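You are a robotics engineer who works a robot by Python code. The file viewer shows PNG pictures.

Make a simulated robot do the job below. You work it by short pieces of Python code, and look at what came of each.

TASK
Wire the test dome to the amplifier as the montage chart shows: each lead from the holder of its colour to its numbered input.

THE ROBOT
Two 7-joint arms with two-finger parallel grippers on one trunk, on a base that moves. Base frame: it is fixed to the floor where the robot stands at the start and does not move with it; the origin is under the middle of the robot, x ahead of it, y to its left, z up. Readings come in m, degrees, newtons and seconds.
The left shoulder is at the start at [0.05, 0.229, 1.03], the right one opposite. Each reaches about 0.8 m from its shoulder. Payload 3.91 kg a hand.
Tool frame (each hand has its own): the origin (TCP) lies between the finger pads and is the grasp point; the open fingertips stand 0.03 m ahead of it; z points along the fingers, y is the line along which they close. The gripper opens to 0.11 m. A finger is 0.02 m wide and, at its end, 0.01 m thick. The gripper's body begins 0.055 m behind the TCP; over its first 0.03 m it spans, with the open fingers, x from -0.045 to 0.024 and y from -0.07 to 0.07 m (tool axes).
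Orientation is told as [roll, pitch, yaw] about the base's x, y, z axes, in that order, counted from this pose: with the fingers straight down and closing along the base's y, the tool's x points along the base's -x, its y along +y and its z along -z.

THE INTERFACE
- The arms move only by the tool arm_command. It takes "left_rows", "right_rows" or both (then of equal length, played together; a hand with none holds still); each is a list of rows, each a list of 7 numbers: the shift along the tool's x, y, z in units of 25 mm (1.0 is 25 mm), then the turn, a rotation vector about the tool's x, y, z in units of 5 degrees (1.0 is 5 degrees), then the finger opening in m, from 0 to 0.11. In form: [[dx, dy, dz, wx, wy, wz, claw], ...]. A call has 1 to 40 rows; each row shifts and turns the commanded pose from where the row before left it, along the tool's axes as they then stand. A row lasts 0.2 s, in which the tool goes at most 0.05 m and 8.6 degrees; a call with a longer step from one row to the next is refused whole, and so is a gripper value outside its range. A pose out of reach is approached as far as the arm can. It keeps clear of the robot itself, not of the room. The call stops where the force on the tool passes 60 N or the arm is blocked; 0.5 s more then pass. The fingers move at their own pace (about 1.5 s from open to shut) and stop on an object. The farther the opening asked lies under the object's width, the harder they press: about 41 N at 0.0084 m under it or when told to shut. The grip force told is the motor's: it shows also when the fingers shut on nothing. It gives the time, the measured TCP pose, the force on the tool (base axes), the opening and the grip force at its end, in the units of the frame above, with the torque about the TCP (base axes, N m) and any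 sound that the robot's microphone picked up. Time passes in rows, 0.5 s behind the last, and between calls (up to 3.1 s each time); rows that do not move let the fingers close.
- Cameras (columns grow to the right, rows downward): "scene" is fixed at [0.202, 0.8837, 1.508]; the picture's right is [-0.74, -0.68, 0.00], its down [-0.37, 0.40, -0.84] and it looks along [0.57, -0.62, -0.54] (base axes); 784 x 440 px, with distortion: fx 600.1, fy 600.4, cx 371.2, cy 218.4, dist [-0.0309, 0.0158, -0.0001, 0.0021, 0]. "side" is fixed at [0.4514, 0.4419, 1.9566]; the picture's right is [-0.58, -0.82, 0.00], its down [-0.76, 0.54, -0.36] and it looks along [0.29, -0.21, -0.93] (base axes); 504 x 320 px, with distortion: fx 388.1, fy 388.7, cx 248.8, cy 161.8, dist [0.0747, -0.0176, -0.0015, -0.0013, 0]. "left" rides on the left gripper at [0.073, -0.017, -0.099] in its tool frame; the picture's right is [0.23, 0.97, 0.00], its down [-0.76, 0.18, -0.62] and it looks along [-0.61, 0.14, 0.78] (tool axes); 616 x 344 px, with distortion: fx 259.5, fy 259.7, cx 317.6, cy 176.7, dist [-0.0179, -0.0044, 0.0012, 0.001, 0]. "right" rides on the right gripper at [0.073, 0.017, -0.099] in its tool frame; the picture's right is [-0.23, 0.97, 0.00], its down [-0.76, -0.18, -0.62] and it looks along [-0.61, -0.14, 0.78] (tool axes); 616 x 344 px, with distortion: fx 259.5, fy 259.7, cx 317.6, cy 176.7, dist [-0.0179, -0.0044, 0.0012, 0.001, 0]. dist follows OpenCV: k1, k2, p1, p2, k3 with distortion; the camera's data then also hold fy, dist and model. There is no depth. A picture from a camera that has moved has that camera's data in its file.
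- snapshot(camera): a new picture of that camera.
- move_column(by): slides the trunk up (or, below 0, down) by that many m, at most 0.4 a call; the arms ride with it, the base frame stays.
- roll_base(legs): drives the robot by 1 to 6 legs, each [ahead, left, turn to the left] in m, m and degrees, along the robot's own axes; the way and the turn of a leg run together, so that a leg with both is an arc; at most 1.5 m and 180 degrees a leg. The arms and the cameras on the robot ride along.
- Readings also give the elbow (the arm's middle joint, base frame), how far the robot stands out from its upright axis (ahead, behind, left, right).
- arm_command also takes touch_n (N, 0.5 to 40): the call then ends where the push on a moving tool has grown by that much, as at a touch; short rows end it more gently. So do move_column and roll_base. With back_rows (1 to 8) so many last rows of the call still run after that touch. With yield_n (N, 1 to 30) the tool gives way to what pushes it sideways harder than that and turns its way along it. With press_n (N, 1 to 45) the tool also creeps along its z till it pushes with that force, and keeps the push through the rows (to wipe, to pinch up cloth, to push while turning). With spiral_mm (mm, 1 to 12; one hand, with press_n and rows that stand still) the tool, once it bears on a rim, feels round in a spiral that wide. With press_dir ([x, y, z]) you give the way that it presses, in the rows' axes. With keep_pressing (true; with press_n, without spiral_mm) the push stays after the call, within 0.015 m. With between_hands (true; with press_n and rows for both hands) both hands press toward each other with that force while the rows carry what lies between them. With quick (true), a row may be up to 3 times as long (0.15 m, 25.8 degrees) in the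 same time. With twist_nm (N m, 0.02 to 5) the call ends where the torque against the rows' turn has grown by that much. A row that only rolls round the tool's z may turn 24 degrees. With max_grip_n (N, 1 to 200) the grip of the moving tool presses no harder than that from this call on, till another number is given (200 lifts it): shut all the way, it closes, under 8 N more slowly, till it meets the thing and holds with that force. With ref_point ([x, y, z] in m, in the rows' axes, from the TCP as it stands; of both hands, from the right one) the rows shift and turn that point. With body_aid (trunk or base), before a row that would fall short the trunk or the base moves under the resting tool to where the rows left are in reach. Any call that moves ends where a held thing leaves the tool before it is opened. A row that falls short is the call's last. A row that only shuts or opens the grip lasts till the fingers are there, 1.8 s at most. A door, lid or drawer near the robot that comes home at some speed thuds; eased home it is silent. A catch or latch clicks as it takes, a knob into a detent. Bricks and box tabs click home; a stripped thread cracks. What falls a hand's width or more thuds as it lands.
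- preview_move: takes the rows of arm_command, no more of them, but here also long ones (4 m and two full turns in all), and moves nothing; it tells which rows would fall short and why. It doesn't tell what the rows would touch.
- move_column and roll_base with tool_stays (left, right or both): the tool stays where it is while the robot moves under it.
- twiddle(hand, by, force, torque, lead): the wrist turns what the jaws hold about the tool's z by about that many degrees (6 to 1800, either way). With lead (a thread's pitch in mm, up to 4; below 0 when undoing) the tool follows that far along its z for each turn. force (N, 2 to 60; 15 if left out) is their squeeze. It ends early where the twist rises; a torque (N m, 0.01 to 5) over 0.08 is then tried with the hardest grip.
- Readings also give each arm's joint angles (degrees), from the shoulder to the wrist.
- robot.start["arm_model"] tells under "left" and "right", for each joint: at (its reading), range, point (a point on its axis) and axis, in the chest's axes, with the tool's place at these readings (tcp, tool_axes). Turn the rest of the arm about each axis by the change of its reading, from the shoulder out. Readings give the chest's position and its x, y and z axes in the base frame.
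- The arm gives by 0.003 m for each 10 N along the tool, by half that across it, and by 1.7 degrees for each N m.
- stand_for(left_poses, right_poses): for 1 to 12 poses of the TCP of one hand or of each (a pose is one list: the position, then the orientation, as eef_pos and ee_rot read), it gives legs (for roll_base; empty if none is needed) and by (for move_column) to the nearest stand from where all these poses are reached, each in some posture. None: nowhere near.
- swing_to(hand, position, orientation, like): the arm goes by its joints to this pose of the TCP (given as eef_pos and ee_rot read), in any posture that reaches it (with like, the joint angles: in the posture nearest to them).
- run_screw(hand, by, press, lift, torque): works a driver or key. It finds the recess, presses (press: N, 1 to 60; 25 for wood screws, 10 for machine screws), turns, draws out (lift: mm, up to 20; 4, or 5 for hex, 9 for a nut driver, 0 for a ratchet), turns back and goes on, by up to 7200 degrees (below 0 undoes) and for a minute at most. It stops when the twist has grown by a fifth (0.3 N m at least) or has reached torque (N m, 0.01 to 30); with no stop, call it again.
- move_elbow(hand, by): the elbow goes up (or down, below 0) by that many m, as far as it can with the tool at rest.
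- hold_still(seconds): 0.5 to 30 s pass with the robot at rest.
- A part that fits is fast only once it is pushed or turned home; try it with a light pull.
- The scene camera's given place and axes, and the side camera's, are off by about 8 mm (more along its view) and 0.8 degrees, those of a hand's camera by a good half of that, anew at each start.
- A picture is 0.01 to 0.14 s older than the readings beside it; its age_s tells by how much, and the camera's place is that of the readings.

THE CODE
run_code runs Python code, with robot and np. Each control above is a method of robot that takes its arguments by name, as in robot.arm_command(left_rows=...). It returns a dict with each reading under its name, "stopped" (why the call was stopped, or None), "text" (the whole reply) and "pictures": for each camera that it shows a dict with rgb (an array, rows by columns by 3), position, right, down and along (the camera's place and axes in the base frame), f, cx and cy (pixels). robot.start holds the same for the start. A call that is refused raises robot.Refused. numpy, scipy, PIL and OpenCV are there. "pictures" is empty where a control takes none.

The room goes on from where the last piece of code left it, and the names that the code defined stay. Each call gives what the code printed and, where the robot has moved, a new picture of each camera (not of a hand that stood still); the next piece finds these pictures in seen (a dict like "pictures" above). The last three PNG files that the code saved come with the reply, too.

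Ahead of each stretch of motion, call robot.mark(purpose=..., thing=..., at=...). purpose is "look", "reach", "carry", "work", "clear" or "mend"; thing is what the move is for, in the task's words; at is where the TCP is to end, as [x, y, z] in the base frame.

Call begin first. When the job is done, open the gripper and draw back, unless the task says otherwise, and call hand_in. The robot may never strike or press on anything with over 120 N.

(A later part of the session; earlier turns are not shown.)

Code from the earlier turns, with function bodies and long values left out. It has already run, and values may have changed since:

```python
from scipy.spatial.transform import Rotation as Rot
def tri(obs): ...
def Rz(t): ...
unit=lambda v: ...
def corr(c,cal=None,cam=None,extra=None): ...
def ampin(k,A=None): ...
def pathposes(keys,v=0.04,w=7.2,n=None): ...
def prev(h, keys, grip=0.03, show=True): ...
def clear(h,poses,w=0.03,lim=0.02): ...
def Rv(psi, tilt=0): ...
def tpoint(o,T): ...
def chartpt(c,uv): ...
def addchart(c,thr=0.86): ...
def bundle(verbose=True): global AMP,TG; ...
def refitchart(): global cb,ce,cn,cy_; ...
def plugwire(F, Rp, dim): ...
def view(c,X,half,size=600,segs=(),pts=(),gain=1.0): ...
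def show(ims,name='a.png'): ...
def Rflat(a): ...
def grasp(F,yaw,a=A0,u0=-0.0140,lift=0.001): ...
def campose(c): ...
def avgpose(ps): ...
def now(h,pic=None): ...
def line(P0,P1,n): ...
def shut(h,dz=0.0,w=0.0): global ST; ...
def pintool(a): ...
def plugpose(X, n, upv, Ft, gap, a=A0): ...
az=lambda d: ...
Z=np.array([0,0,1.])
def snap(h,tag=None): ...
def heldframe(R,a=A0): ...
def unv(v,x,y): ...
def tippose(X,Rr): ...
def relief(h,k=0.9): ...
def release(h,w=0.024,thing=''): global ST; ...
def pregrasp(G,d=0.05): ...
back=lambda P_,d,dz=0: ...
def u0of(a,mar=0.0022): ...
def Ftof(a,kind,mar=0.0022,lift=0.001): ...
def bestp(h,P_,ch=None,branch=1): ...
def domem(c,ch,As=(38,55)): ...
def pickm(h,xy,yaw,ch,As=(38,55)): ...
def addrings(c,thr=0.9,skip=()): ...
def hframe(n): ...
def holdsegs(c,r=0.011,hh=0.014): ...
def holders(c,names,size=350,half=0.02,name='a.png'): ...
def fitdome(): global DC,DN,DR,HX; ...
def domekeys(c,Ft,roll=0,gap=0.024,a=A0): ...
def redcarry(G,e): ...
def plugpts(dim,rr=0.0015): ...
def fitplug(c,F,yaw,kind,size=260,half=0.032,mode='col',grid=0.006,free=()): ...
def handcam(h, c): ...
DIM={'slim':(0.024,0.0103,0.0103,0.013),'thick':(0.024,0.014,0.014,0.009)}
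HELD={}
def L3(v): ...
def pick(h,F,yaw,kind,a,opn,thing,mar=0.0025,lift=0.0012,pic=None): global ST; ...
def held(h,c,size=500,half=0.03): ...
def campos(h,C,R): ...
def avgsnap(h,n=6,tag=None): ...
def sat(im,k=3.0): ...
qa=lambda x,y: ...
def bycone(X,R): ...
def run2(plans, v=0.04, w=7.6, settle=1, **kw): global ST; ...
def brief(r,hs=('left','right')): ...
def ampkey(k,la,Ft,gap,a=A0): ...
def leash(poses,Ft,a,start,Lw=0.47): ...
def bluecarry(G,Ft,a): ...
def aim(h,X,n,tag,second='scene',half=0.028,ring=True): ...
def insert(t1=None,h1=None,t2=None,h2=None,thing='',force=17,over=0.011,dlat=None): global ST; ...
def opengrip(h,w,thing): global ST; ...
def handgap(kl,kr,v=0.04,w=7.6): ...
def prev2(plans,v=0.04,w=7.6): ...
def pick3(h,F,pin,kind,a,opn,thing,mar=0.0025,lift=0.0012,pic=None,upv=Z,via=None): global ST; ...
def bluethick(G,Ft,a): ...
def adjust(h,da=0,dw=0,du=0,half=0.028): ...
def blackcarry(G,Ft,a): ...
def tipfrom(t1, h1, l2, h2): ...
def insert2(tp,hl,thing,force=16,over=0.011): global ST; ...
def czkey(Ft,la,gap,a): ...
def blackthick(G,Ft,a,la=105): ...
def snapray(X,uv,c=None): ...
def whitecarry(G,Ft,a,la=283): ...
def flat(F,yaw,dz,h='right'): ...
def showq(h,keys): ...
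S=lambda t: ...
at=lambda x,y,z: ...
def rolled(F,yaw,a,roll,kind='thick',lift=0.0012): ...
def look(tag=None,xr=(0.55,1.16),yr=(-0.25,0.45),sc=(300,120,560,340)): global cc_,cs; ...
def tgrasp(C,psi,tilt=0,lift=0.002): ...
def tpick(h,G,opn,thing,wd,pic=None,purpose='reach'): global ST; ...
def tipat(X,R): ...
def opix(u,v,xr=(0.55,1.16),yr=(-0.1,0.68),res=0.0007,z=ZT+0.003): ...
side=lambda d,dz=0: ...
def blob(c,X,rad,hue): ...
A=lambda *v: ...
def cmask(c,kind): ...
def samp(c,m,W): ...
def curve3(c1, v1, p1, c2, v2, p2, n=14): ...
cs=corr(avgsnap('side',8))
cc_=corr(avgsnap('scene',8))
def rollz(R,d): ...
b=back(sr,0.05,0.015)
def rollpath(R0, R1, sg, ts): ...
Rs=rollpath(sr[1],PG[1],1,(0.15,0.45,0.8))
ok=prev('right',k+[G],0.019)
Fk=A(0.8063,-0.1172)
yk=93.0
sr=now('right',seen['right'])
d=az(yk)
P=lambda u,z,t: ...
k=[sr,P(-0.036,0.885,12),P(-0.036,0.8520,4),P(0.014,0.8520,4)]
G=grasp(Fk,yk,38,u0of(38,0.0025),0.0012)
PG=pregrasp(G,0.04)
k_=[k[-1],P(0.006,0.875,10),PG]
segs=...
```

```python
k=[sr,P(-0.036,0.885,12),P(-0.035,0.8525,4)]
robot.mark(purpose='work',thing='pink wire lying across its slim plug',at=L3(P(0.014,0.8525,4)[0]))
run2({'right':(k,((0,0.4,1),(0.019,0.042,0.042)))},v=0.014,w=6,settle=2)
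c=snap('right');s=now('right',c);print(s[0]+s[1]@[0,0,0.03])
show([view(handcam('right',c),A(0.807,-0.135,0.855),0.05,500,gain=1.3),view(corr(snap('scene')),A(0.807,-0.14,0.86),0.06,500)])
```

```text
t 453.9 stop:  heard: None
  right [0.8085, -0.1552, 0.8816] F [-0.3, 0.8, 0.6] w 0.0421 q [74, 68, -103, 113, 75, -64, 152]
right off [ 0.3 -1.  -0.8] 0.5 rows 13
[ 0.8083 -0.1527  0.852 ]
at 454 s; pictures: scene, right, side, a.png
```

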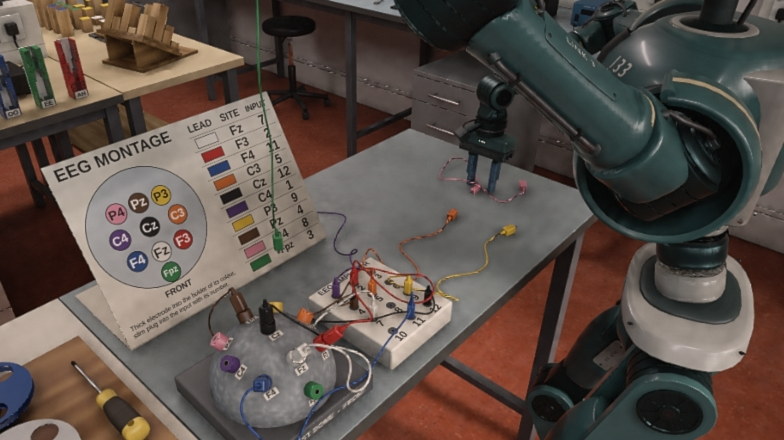

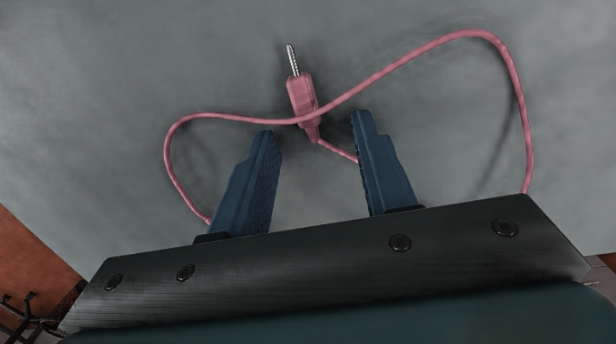

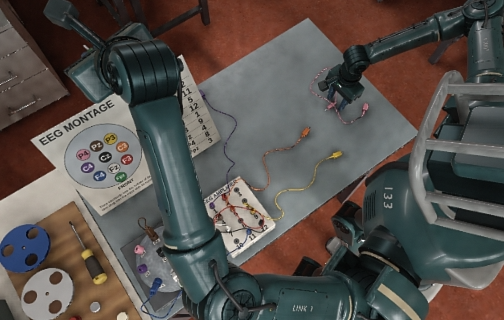

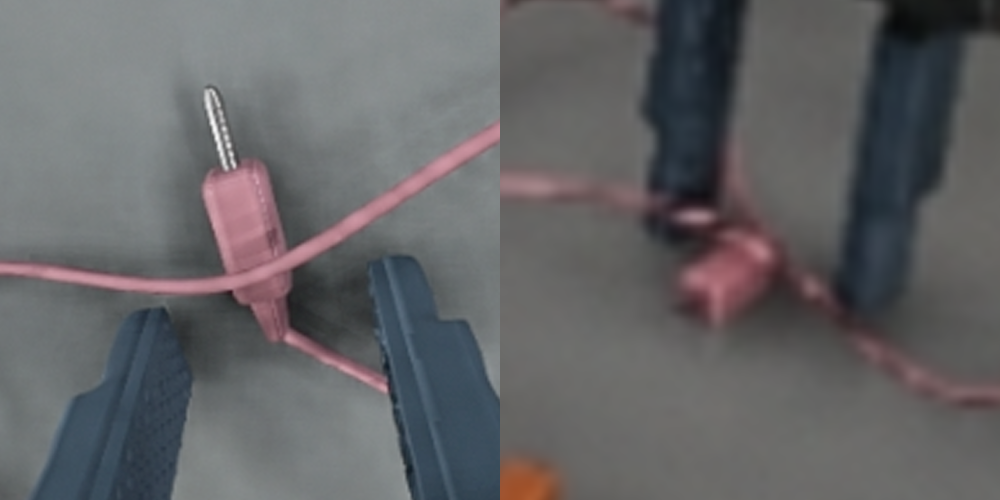

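```python
s=now('right',c)
k=[s,P(0.014,0.8522,4)]
run2({'right':(k,0.042)},v=0.008,w=6,settle=1)
c1=snap('right');show([view(handcam('right',c1),A(0.807,-0.11,0.855),0.05,500,gain=1.3),view(corr(snap('scene')),A(0.807,-0.12,0.86),0.06,500)])
```

```text
t 456.0 stop:  heard: None
  right [0.8044, -0.1051, 0.8815] F [-0.6, 0.0, 0.0] w 0.0421 q [74, 60, -101, 113, 73, -66, 159]
right off [-1.3  0.2 -0.6] 0.1 rows 10
at 456 s; pictures: scene, right, side, a.png
```

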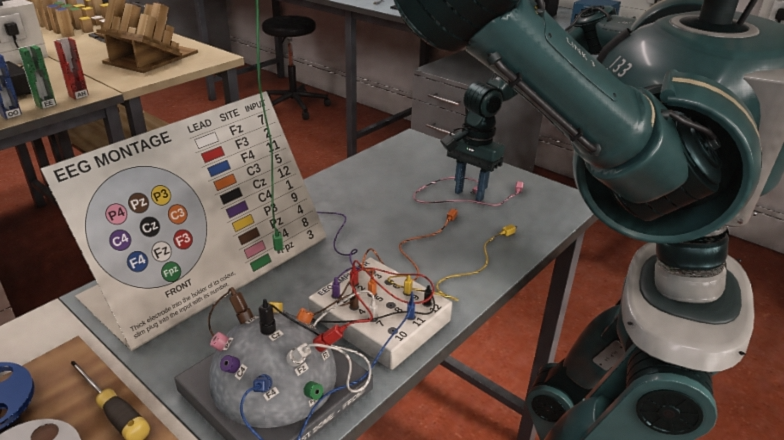

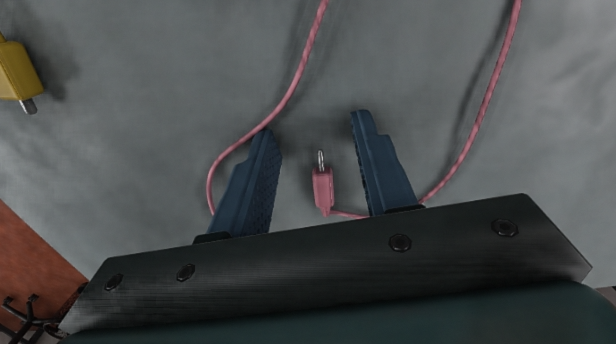

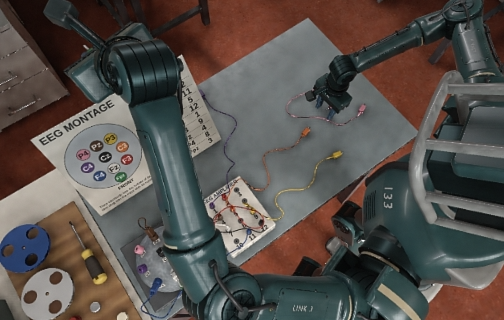

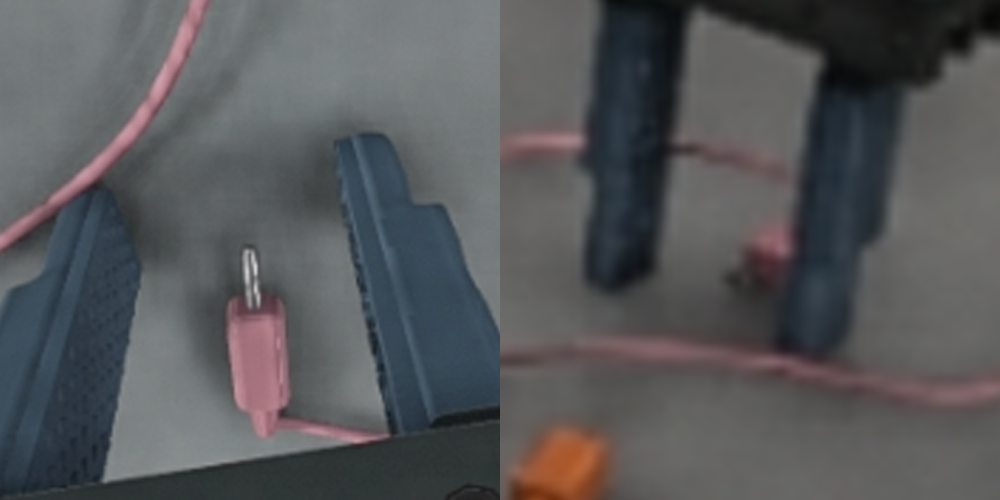

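```python
ch=handcam('right',c1)
F,yw,v=fitplug(ch,A(0.806,-0.12),90,'slim',grid=0.008)
Fk,yk=F[:2],yw
s=now('right',c1);G=grasp(Fk,yk,38,u0of(38,0.0025),0.0012);PG=pregrasp(G,0.03)
k=[s,(s[0]+A(0,-0.012,0.02),Rv(93,14)),PG]
if prev('right',k+[G],0.019):
    robot.mark(purpose='reach',thing='slim plug of the pink lead',at=L3(G[0]))
    run2({'right':(k,((0,0.4,1),(0.042,0.042,0.021)))},v=0.02,w=7,settle=2)
    c=avgsnap('right',3);seen['right']=c;ch=handcam('right',c)
    F2,yw2,v2=fitplug(ch,Fk,yk,'slim');show([v,v2,view(ch,np.r_[Fk,0.855],0.06,500,gain=1.2)])
```

```text
fit [ 0.805  -0.1244  0.8551] yaw 86.1 moved [-1.  -4.4  0. ] 
rows 10 | own: margin 20 step 14 end [ 33.  80. -73. 102. 144. -35.  80.] | every row is in reach
t 459.2 stop:  heard: None
  right [0.802, -0.1682, 0.9082] F [-0.2, 0.0, 0.3] w 0.0211 q [55, 85, -92, 105, 147, -36, 80]
right off [-0.1 -1.3  1. ] 0.12 rows 11
fit [ 0.8055 -0.1223  0.8551] yaw 84.9 moved [0.5 2.1 0. ]
at 459 s; pictures: scene, right, side, a.png
```

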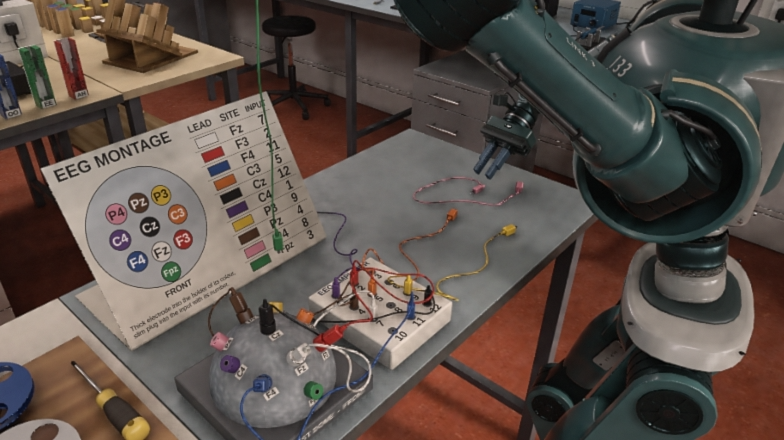

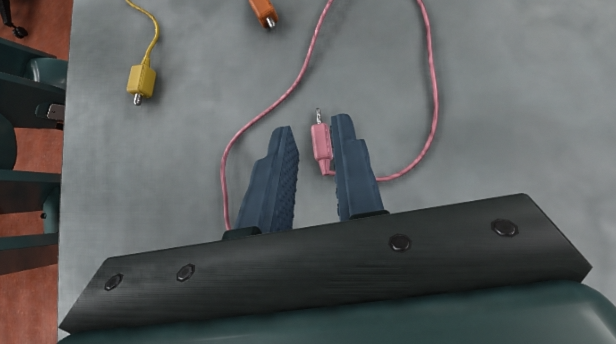

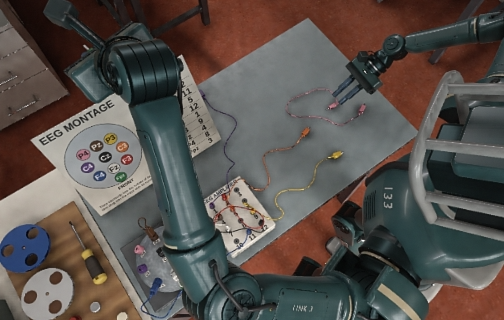

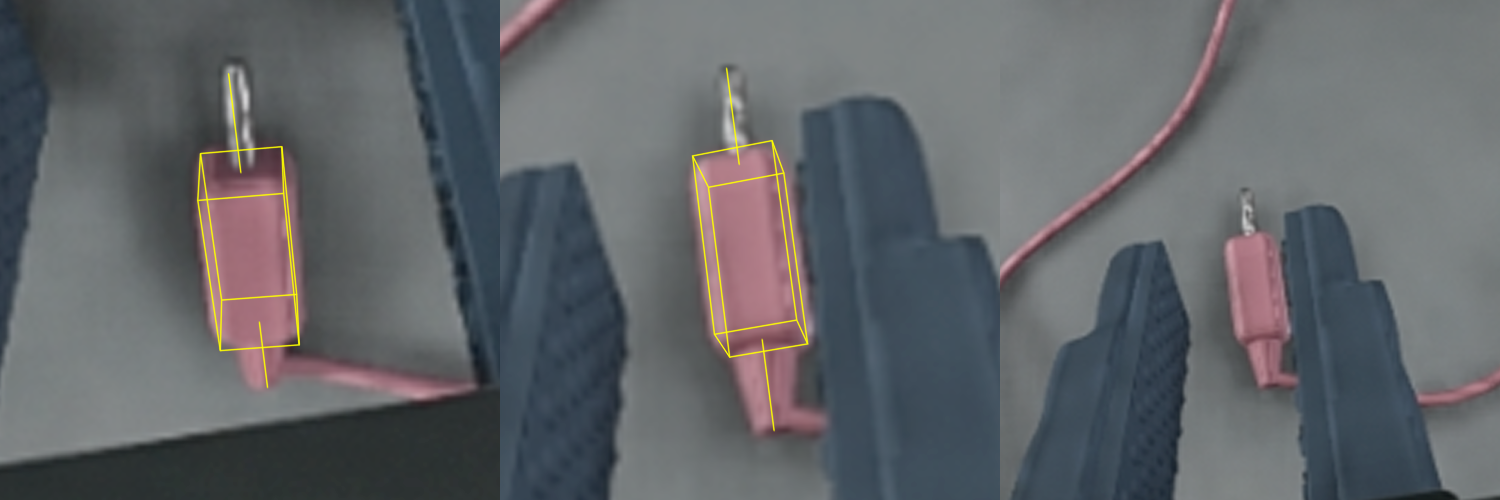

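```python
ok=pick('right',A(0.8058,-0.1226),84.0,'slim',38,0.021,'slim plug of the pink lead',pic=c);print(ok)
c=snap('right');ch=handcam('right',c);H=HELD['right'];p,R=now('right',c);Fw=p+R@H['Ft']
show([view(ch,Fw,0.035,500,plugwire(Fw,heldframe(R,H['a']),DIM['slim']),gain=1.3),view(corr(avgsnap('scene',4)),Fw,0.04,500)])
```

```text
clear: tip-table 1@4
t 461.0 stop:  heard: None
  right [0.8032, -0.1553, 0.8763] F [0.3, 0.0, -0.1] w 0.0106 q [51, 81, -93, 103, 149, -30, 77]
Ft [ 3.3 -0.4 38.3] planned [ 2.3  0.  38.9] a 38.2
True
at 461 s; pictures: scene, right, side, a.png
```

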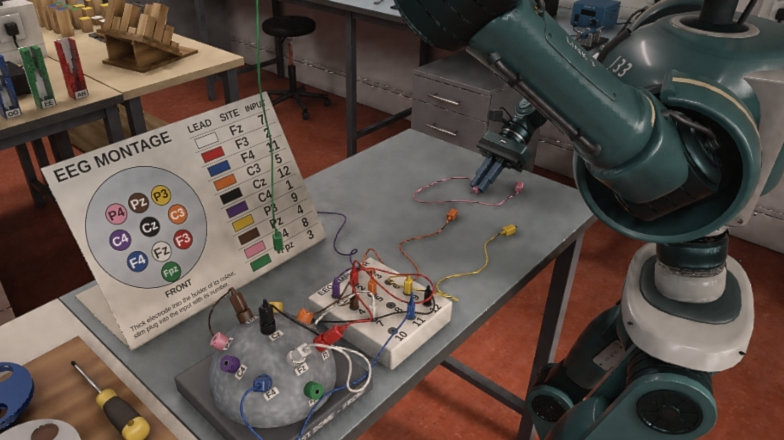

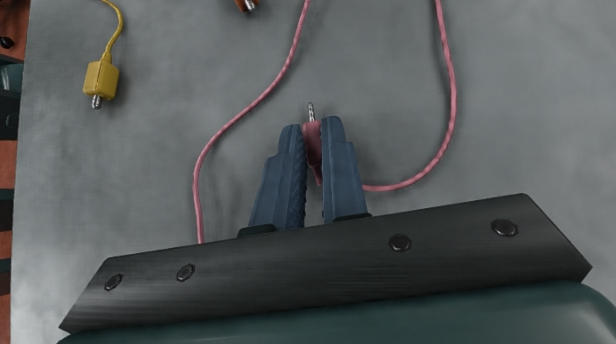

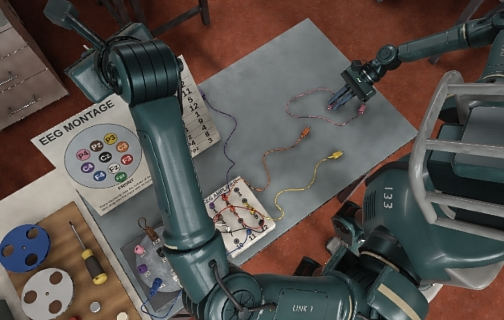

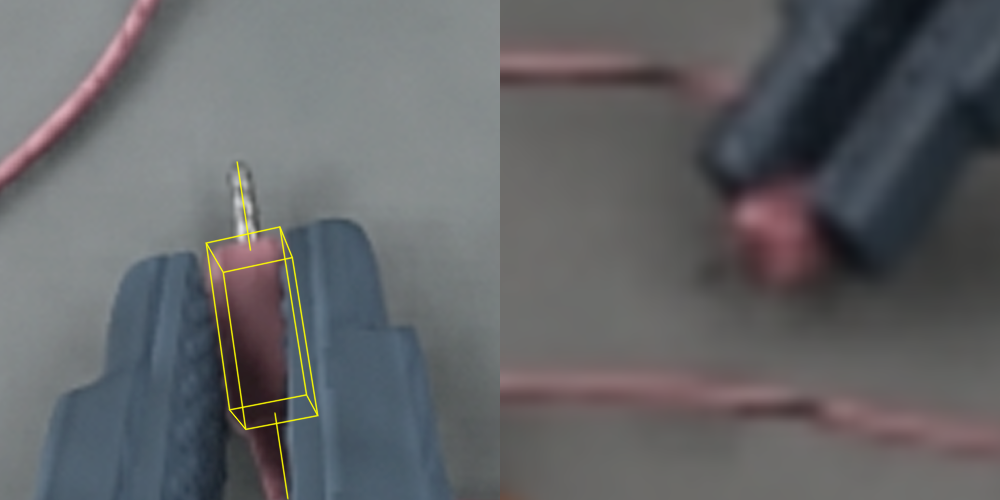

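```python
cs=corr(avgsnap('side',8));cc_=corr(avgsnap('scene',8))
Xc=A(0.69,0.31,0.92);pts=[ampin(k) for k in (3,8,6)]
V1=view(cc_,Xc,0.09,900,pts=pts,gain=1.2);V2=view(cs,Xc,0.09,900,pts=pts,gain=1.2)
show([V1,V2])
```

```text
at 461 s; pictures: a.png
```

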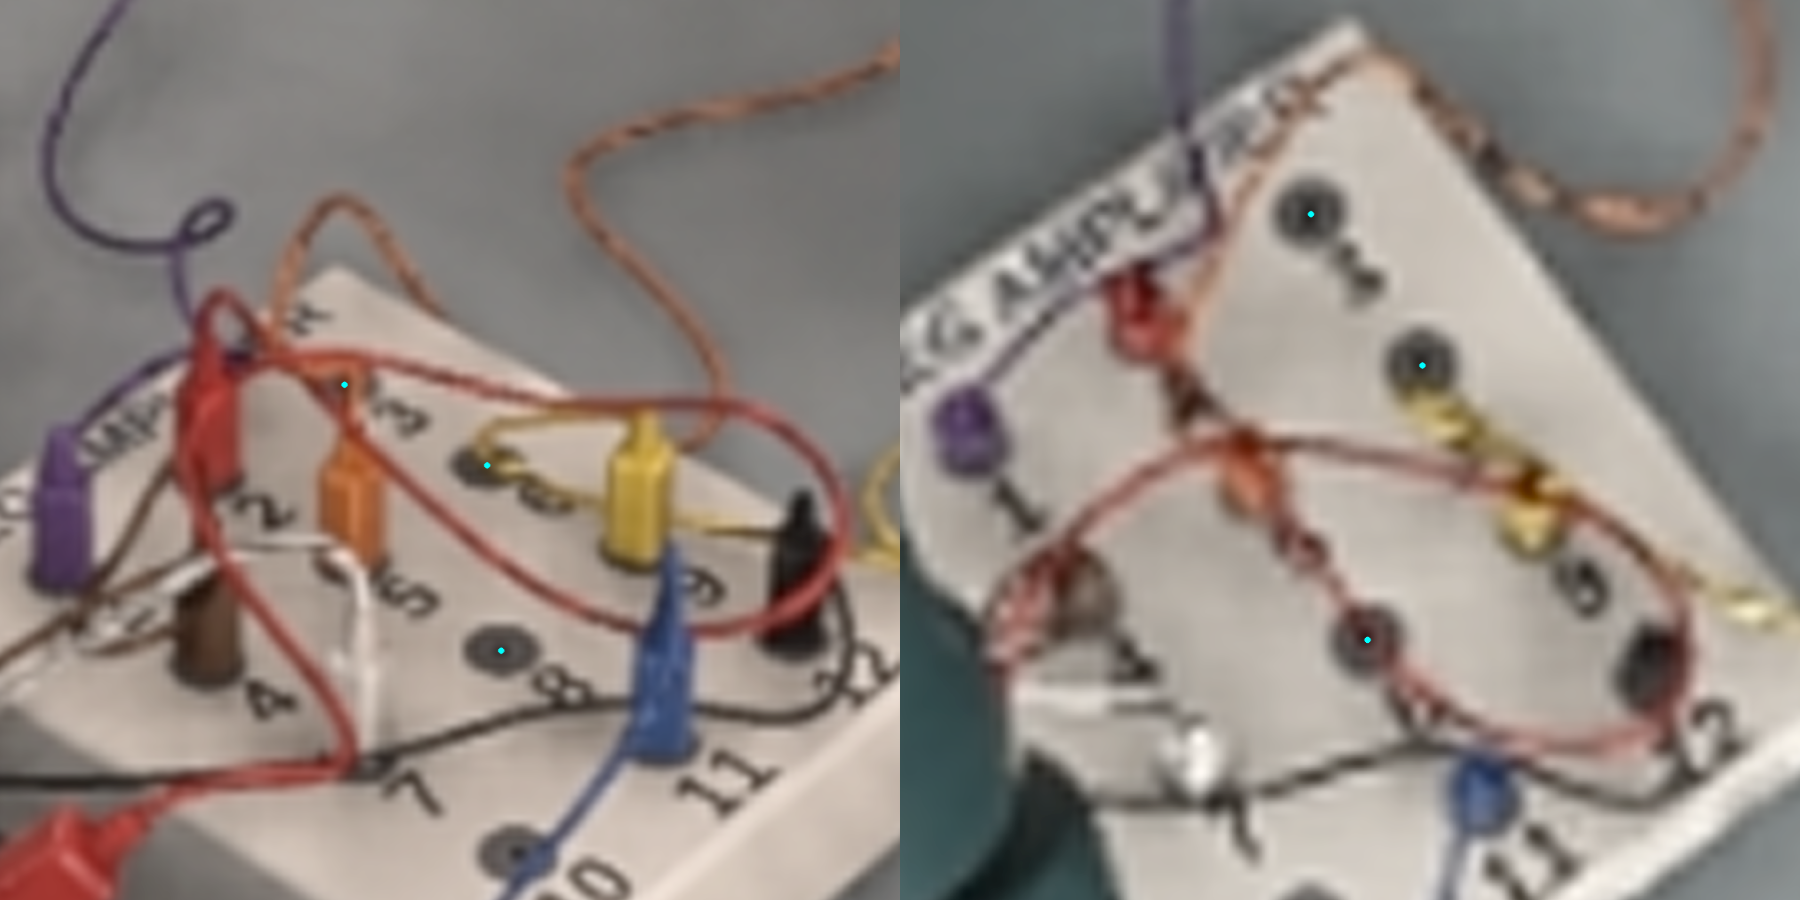

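```python
sh=lambda L:[(x-900,y) for x,y in L]
r1=[(205,340),(215,293),(255,335),(340,420),(430,515),(520,585),(620,625),(720,632),(800,605),(840,540),(820,465),(750,408),(640,402),(520,392),(400,362),(330,355),(250,362),(195,410),(187,470),(210,540)]
r2=[(1130,280),(1150,335),(1190,400),(1260,490),(1320,570),(1385,660),(1460,722),(1560,745),(1650,728),(1688,660),(1670,585),(1600,522),(1500,480),(1380,452),(1260,438),(1180,458),(1100,510),(1050,570),(1010,620)]
RED=curve3(cc_,V1,r1,cs,V2,sh(r2),24);print(RED.round(3))
o1=[(347,385),(320,365),(275,345),(280,280),(315,215),(345,197),(385,235),(435,305)]
o2=[(1245,440),(1205,385),(1190,330),(1230,220),(1290,120),(1365,58),(1420,90),(1480,150)]
ORA=curve3(cc_,V1,o1,cs,V2,sh(o2),10);print(ORA.round(3))
print('yellow curl',tri([(cc_,unv(V1,482,440)),(cs,unv(V2,1415-900,400))]))
```

```text
[[0.742 0.327 0.93  0.   ]
 [0.732 0.331 0.946 0.   ]
 [0.716 0.332 0.941 0.001]
 [0.703 0.331 0.935 0.001]
 [0.688 0.33  0.926 0.001]
 [0.673 0.328 0.918 0.001]
 [0.66  0.329 0.917 0.001]
 [0.643 0.327 0.915 0.   ]
 [0.628 0.319 0.915 0.001]
 [0.618 0.309 0.915 0.001]
 [0.61  0.295 0.919 0.   ]
 [0.614 0.283 0.927 0.   ]
 [0.624 0.277 0.934 0.001]
 [0.64  0.279 0.94  0.001]
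 [0.656 0.286 0.936 0.001]
 [0.666 0.293 0.936 0.001]
 [0.679 0.304 0.938 0.001]
 [0.689 0.317 0.945 0.   ]
 [0.697 0.329 0.95  0.001]
 [0.699 0.344 0.958 0.001]
 [0.697 0.362 0.967 0.   ]
 [0.692 0.375 0.974 0.001]
 [0.693 0.381 0.958 0.   ]
 [0.692 0.383 0.941 0.009]]
[[0.699 0.329 0.942 0.002]
 [0.712 0.329 0.942 0.   ]
 [0.725 0.323 0.938 0.   ]
 [0.727 0.32  0.95  0.   ]
 [0.737 0.304 0.946 0.   ]
 [0.747 0.288 0.938 0.   ]
 [0.755 0.268 0.928 0.   ]
 [0.754 0.255 0.909 0.   ]
 [0.749 0.251 0.897 0.   ]
 [0.736 0.252 0.899 0.012]]
yellow curl (array([0.6943, 0.2929, 0.9099]), [np.float64(0.0014201188348715896), np.float64(0.0014201188348714612)])
at 461 s; pictures: none, as the robot has not moved
```

```python
Ft=HELD['right']['Ft']
for la in (295,305,315,325):
    E=ampkey(8,la,Ft,0.0165,38.2)
    out=[]
    for off in (A(0.006,-0.011,0),A(0.002,-0.011,0),A(0.010,-0.011,0),A(0,0,0),A(0,0,-0.0165)):
        out.append(clear('right',[(E[0]+off,E[1])],0.0103,0.012))
    print(la,round(bestp('right',E,None,-1)[0]),out)
sr=now('right',snap('right'))
E=ampkey(8,310,Ft,0.0165,38.2)
Rs=rollpath(sr[1],E[1],-1,(0.05,0.3,0.6,0.85,1.0))
k=[sr,(A(0.805,-0.15,0.93),Rs[0]),(A(0.79,-0.10,1.08),Rs[1]),(A(0.75,0.0,1.16),Rs[2]),(A(0.71,0.15,1.12),Rs[3]),(E[0]+A(0.008,-0.02,0.06),E[1])]
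showq('right',k);prev('right',k,0.0);print(leash(pathposes(k),Ft,38,(0.73,-0.205),0.475))
```

```text
295 27 ['tip-aplug -3@0 fing-aplug 2@0', 'tip-aplug -3@0 fing-aplug 1@0', 'tip-aplug -1@0 fing-aplug 4@0', 'fing-aplug 1@0 tip-aplug 6@0', 'fing-aplug -5@0 tip-aplug 2@0 tip-amp 2@0']
305 25 ['tip-aplug -0@0 fing-aplug 5@0', 'tip-aplug -3@0 fing-aplug 3@0', 'tip-aplug 3@0 fing-aplug 7@0', 'fing-aplug 0@0 tip-aplug 6@0', 'fing-aplug -4@0 tip-amp 2@0 tip-aplug 2@0']
315 22 ['tip-aplug 3@0 fing-aplug 8@0', 'tip-aplug 0@0 fing-aplug 6@0', 'tip-aplug 6@0 fing-aplug 11@0', 'fing-aplug 4@0 tip-aplug 7@0', 'fing-aplug 0@0 tip-amp 2@0 tip-aplug 5@0']
325 18 ['tip-aplug 6@0 fing-aplug 8@0', 'tip-aplug 3@0 fing-aplug 7@0', 'tip-aplug 3@0 fing-aplug 8@0', 'fing-aplug -0@0 tip-aplug 4@0', 'fing-aplug -5@0 tip-aplug 1@0 tip-amp 2@0']
[ 0.803 -0.155  0.876] 41 [-10.  69. -18. 103. 118. -44.  98.]
[ 0.805 -0.15   0.93 ] 34 [ -9.  78. -16. 110. 122. -44.  94.]
[ 0.79 -0.1   1.08] 22 [ 28.  81. -27. 122. 118. -63.  72.]
[0.75 0.   1.16] 21 [ 122.   64. -112.  123.  134.  -57.   23.]
[0.71 0.15 1.12] 32 [ 110.   32. -106.  112.  129.  -47.  -16.]
[0.683 0.29  1.003] 28 [ 80.   5. -92.  85. 105. -56. -42.]
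rows 33 | own: margin 21 step 23 end [ 61.   2. -68.  85.  82. -76. -41.] | every row is in reach
[[0.73, -0.2], [0.728, -0.186], [0.727, -0.171], [0.725, -0.156], [0.724, -0.145], [0.723, -0.139]]
at 461 s; pictures: scene, side
```

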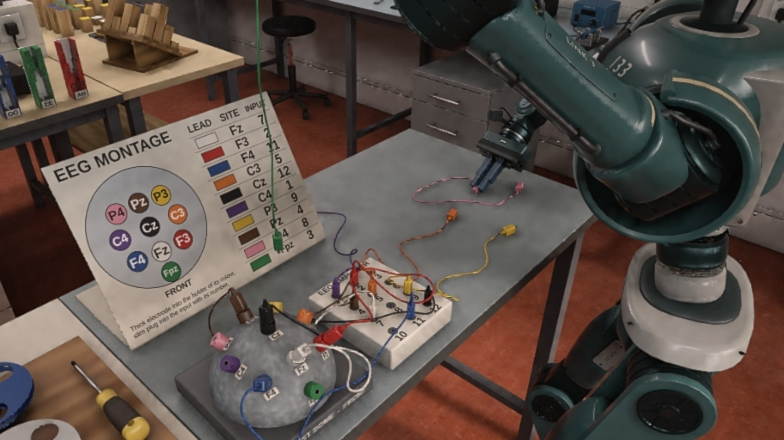

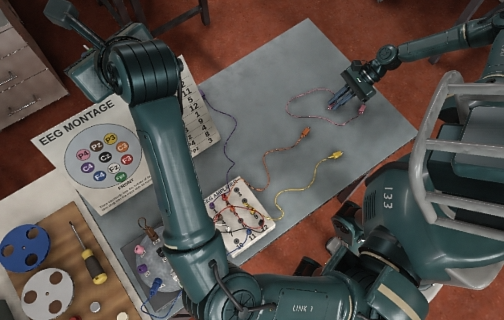

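```python
E=ampkey(8,314,Ft,0.0165,38.2)
Rs=rollpath(sr[1],E[1],-1,(0.05,0.3,0.6,0.88,1.0))
k=[sr,(A(0.805,-0.15,0.93),Rs[0]),(A(0.79,-0.10,1.08),Rs[1]),(A(0.755,0.0,1.15),Rs[2]),(A(0.715,0.16,1.10),Rs[3]),(E[0]+A(0.014,-0.016,0.055),E[1])]
print(clear('right',pathposes(k),0.0103,0.03))
if prev('right',k,0.0):
    robot.mark(purpose='carry',thing='slim plug of the pink lead to input 8',at=L3(E[0]))
    run2({'right':(k,0.0)},v=0.025,w=7,settle=2)
    look(sc=(300,140,560,360))
```

```text
tip-table 18@0
rows 34 | own: margin 22 step 22 end [ 63.   1. -70.  80.  87. -76. -47.] | every row is in reach
t 469.1 stop:  heard: None
  right [0.6904, 0.2937, 1.0002] F [-0.7, -0.3, -0.5] w 0.0106 q [72, 3, -82, 80, 98, -65, -47]
right off [ 0.2 -1.5  1.9] 0.29 rows 40
at 469 s; pictures: scene, right, side, o.png, s.png
```

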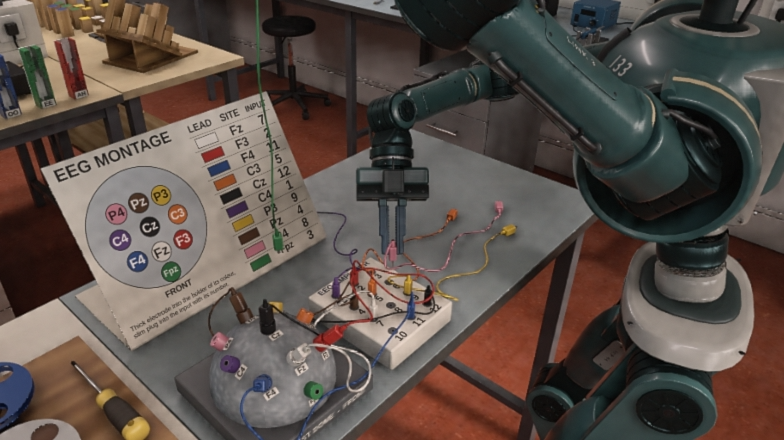

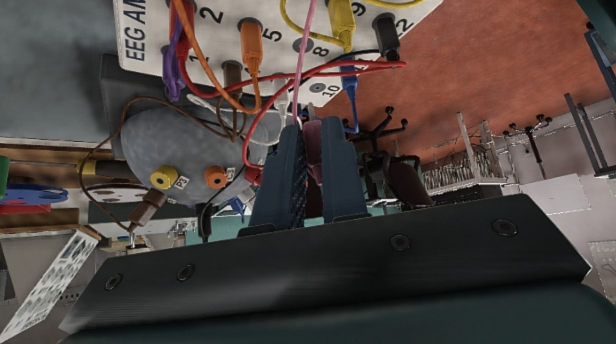

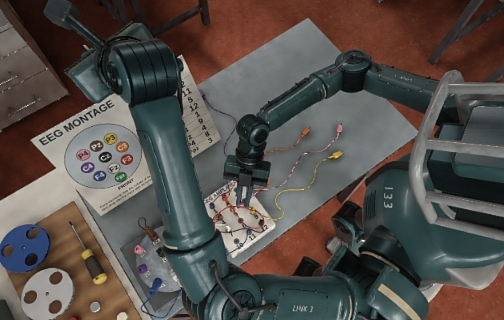

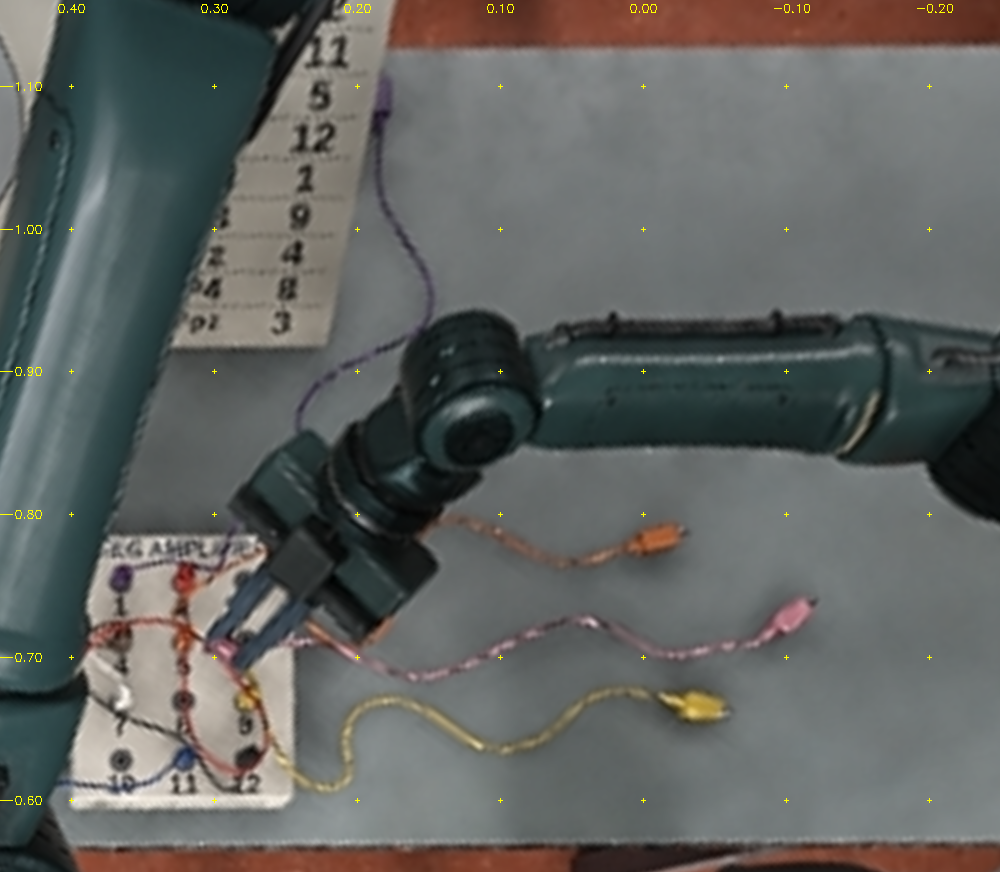

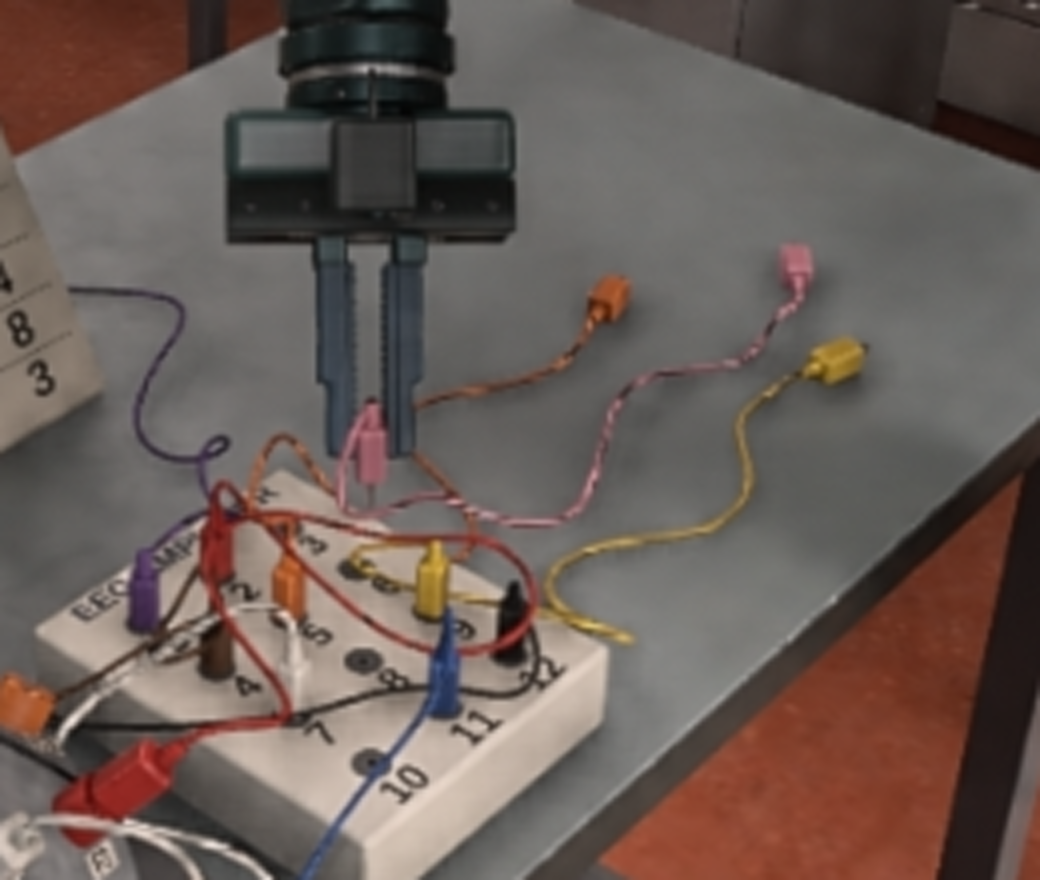

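```python
c=avgsnap('right',4);seen['right']=c;ch=handcam('right',c);p,R=now('right',c);Fw=p+R@Ft;print(Fw)
Xc=Fw+A(0,0,-0.02);pts=[ampin(8),Fw-A(0,0,0.014)]
V1=view(cc_,Xc,0.06,640,pts=pts,gain=1.2);V2=view(cs,Xc,0.06,640,pts=pts,gain=1.2);V3=view(ch,Xc,0.06,640,pts=pts,gain=1.6)
show([V1,V2,V3])
```

```text
[0.676  0.3093 0.9674]
at 469 s; pictures: a.png
```

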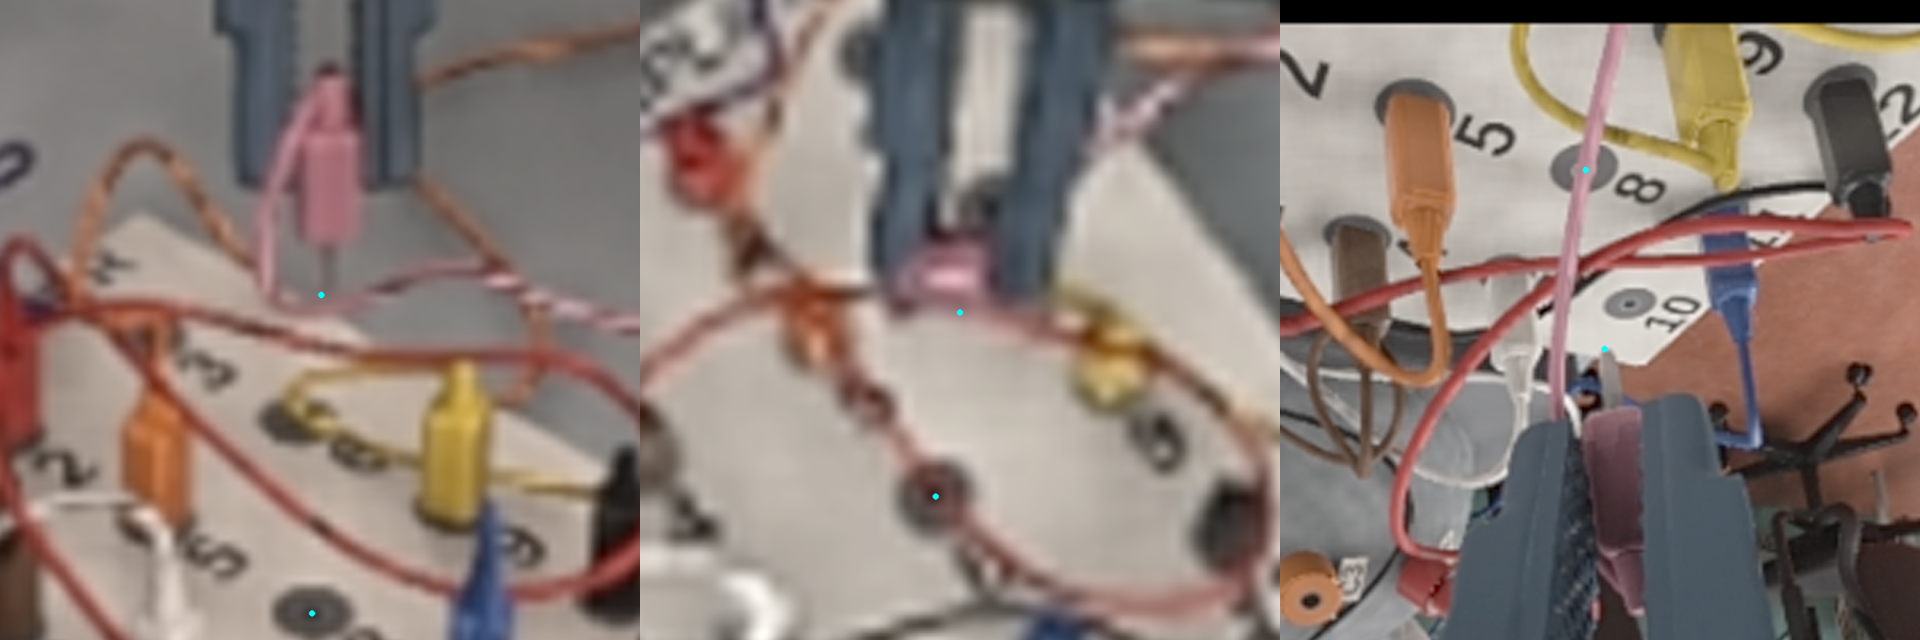

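```python
sr=now('right',seen['right'])
k=[sr,(E[0]+A(0.011,-0.011,0.04),E[1]),(E[0]+A(0.012,-0.012,0.012),E[1])]
run2({'right':(k,0.0)},v=0.007,settle=2,touch_n=8)
def three(h,Xc,pts,half=0.05,n=4):
    global ch,V1,V2,V3,cs,cc_
    c=avgsnap(h,n);seen[h]=c;ch=handcam(h,c);cs=corr(avgsnap('side',n));cc_=corr(avgsnap('scene',n))
    V1=view(cc_,Xc,half,640,pts=pts,gain=1.2);V2=view(cs,Xc,half,640,pts=pts,gain=1.2);V3=view(ch,Xc,half,640,pts=pts,gain=1.6);show([V1,V2,V3])
three('right',ampin(8)+A(0.005,-0.005,0.02),[ampin(8)])
```

```text
t 471.9 stop:  heard: None
  right [0.687, 0.3, 0.9548] F [0.1, -0.7, -0.6] w 0.0104 q [69, 1, -85, 76, 97, -61, -51]
right off [-1.2  0.8 -0.5] 0.26 rows 11
at 472 s; pictures: scene, right, side, a.png
```

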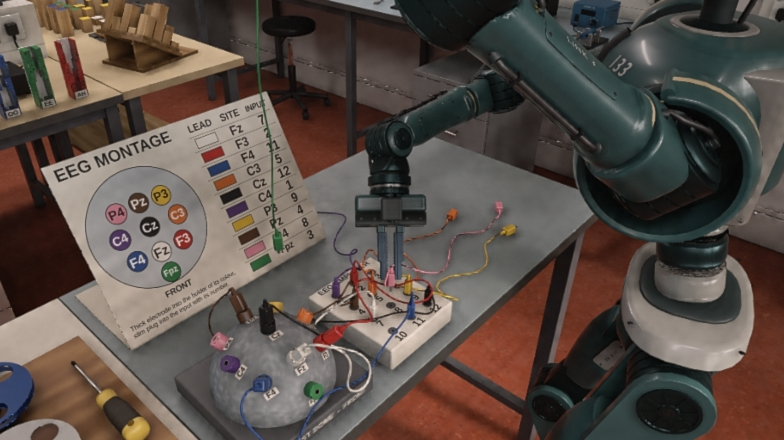

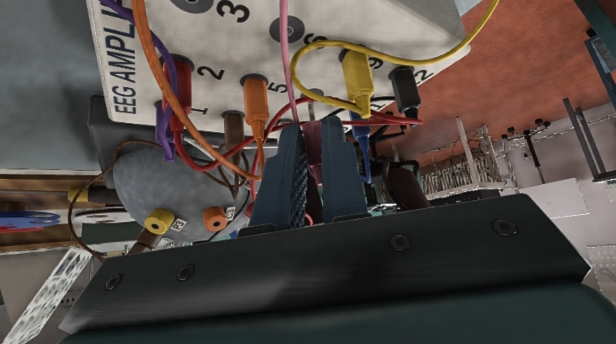

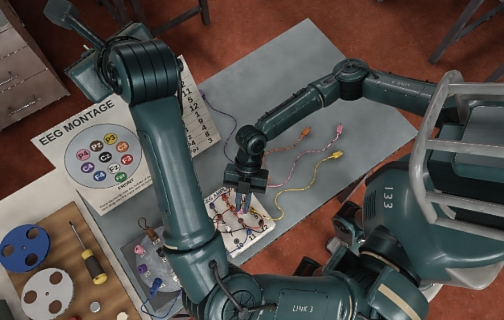

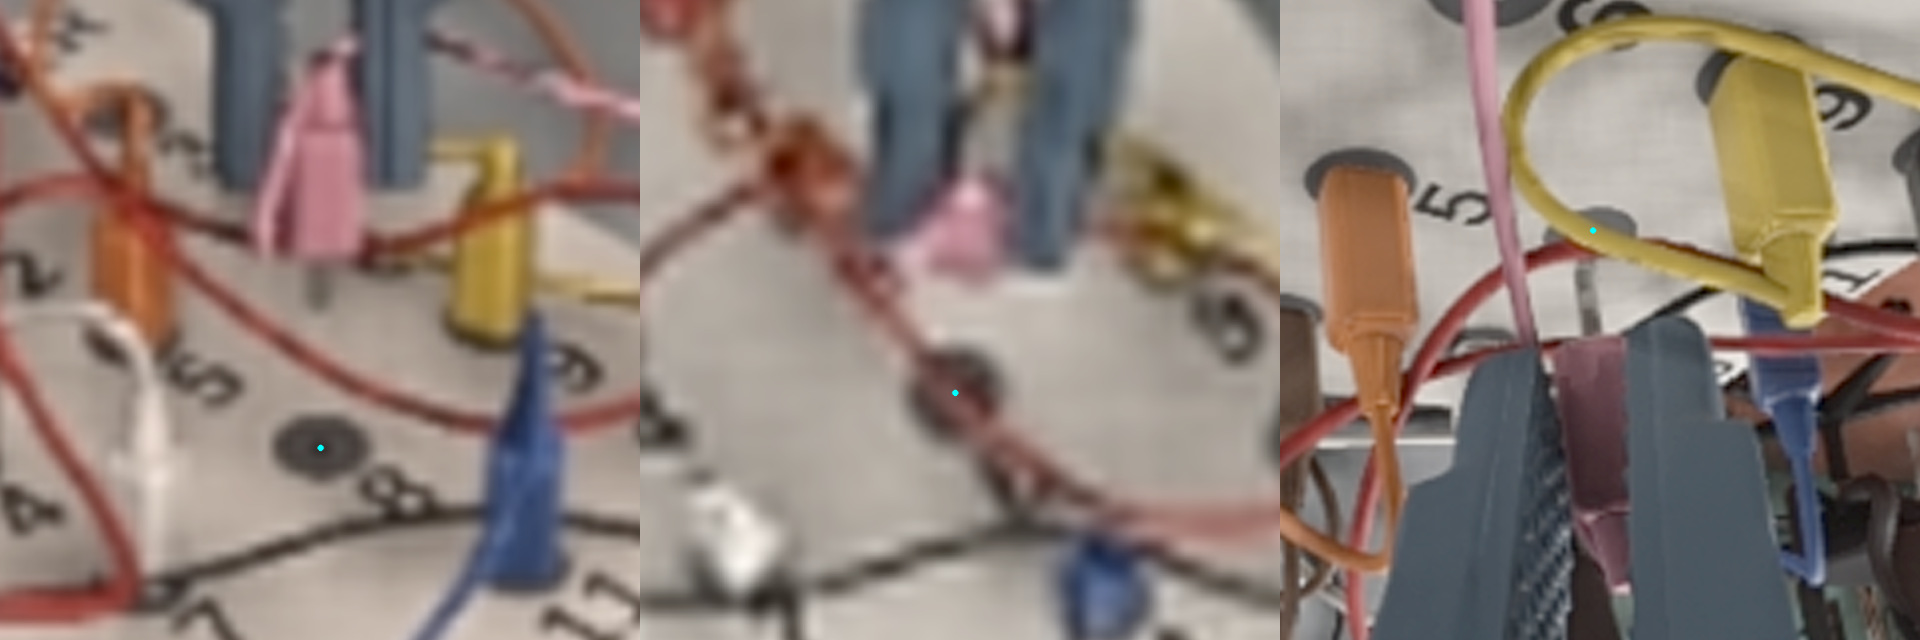

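```python
print('red strand 2',tri([(cc_,unv(V1,325,250)),(ch,unv(V3,1590-1280,247))]))
print('tip',tri([(cc_,unv(V1,319,305)),(ch,unv(V3,1583-1280,255))]))
sr=now('right',seen['right']);p,R=sr;print('model tip',p+R@Ft-A(0,0,0.014))
E=ampkey(8,314,Ft,0.0172,38.2)
k=[sr,(E[0]+A(0.0115,-0.0115,0.0005),E[1]),(E[0]+A(0.008,-0.008,0),E[1]),E]
run2({'right':(k,0.0)},v=0.005,settle=2,touch_n=8)
seen['right']=avgsnap('right',3);aim('right',ampin(8),Z,'p8',second='scene')
```

```text
red strand 2 (array([0.6783, 0.3061, 0.9131]), [np.float64(0.0003196120655775987), np.float64(0.00031961206557739626)])
tip (array([0.6736, 0.3136, 0.909 ]), [np.float64(0.00015700442855353796), np.float64(0.00015700442855371506)])
model tip [0.6733 0.3152 0.9091]
t 474.1 stop:  heard: None
  right [0.6756, 0.3095, 0.9429] F [0.5, 0.0, -0.2] w 0.0104 q [67, -1, -86, 74, 96, -61, -50]
right off [-0.6 -1.7 -1.1] 0.64 rows 10
ring 0.48 [-0.2 -4.6]
tip-hole [-0.7 -1.4  2.3] along 2.3 tilt 0.5
at 474 s; pictures: scene, right, side, a.png
```

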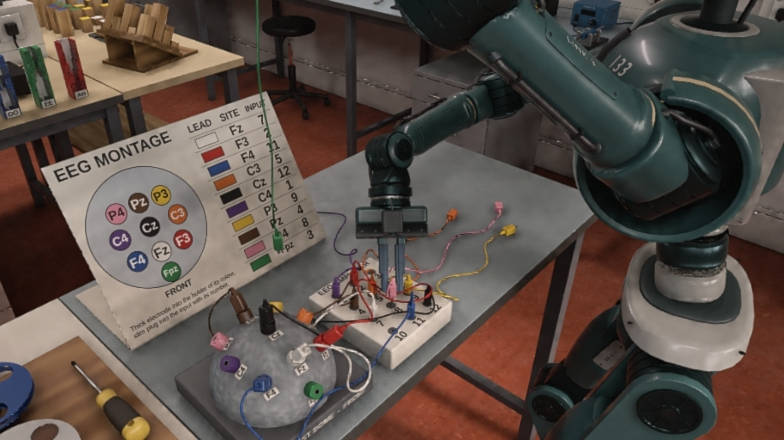

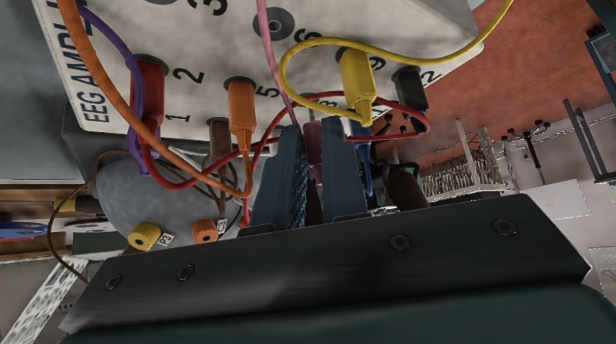

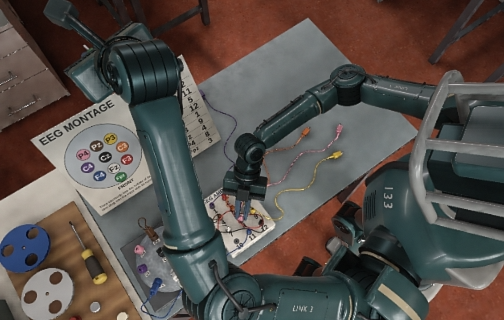

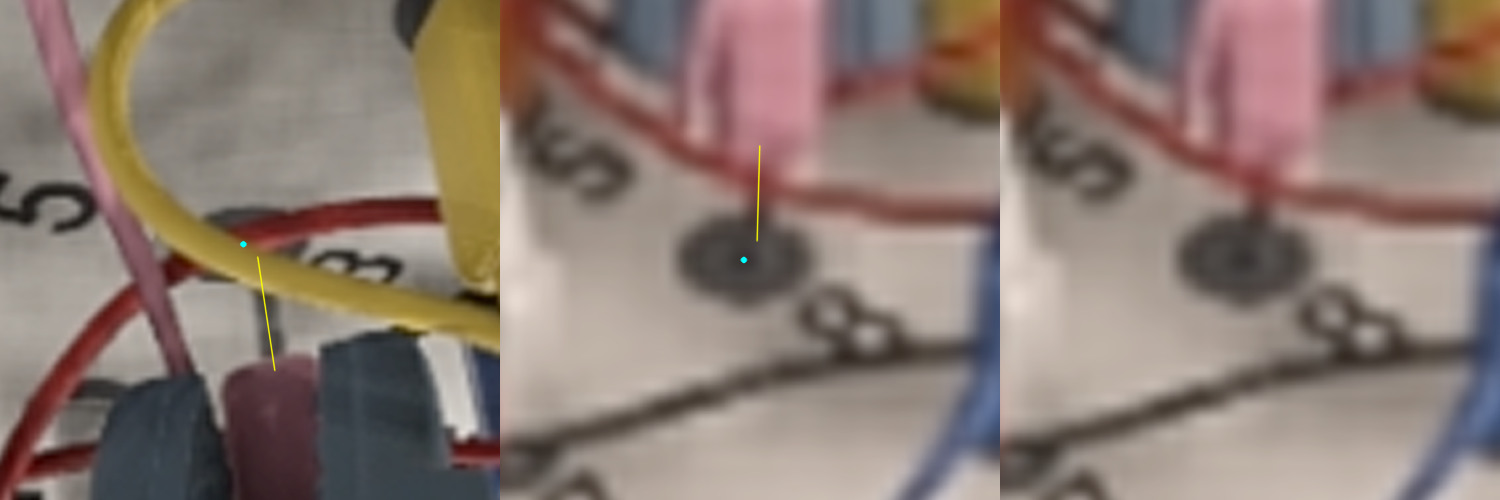

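```python
three('right',ampin(8)+A(0,0,0.015),[ampin(8)],half=0.045,n=6)
```

```text
at 474 s; pictures: a.png
```

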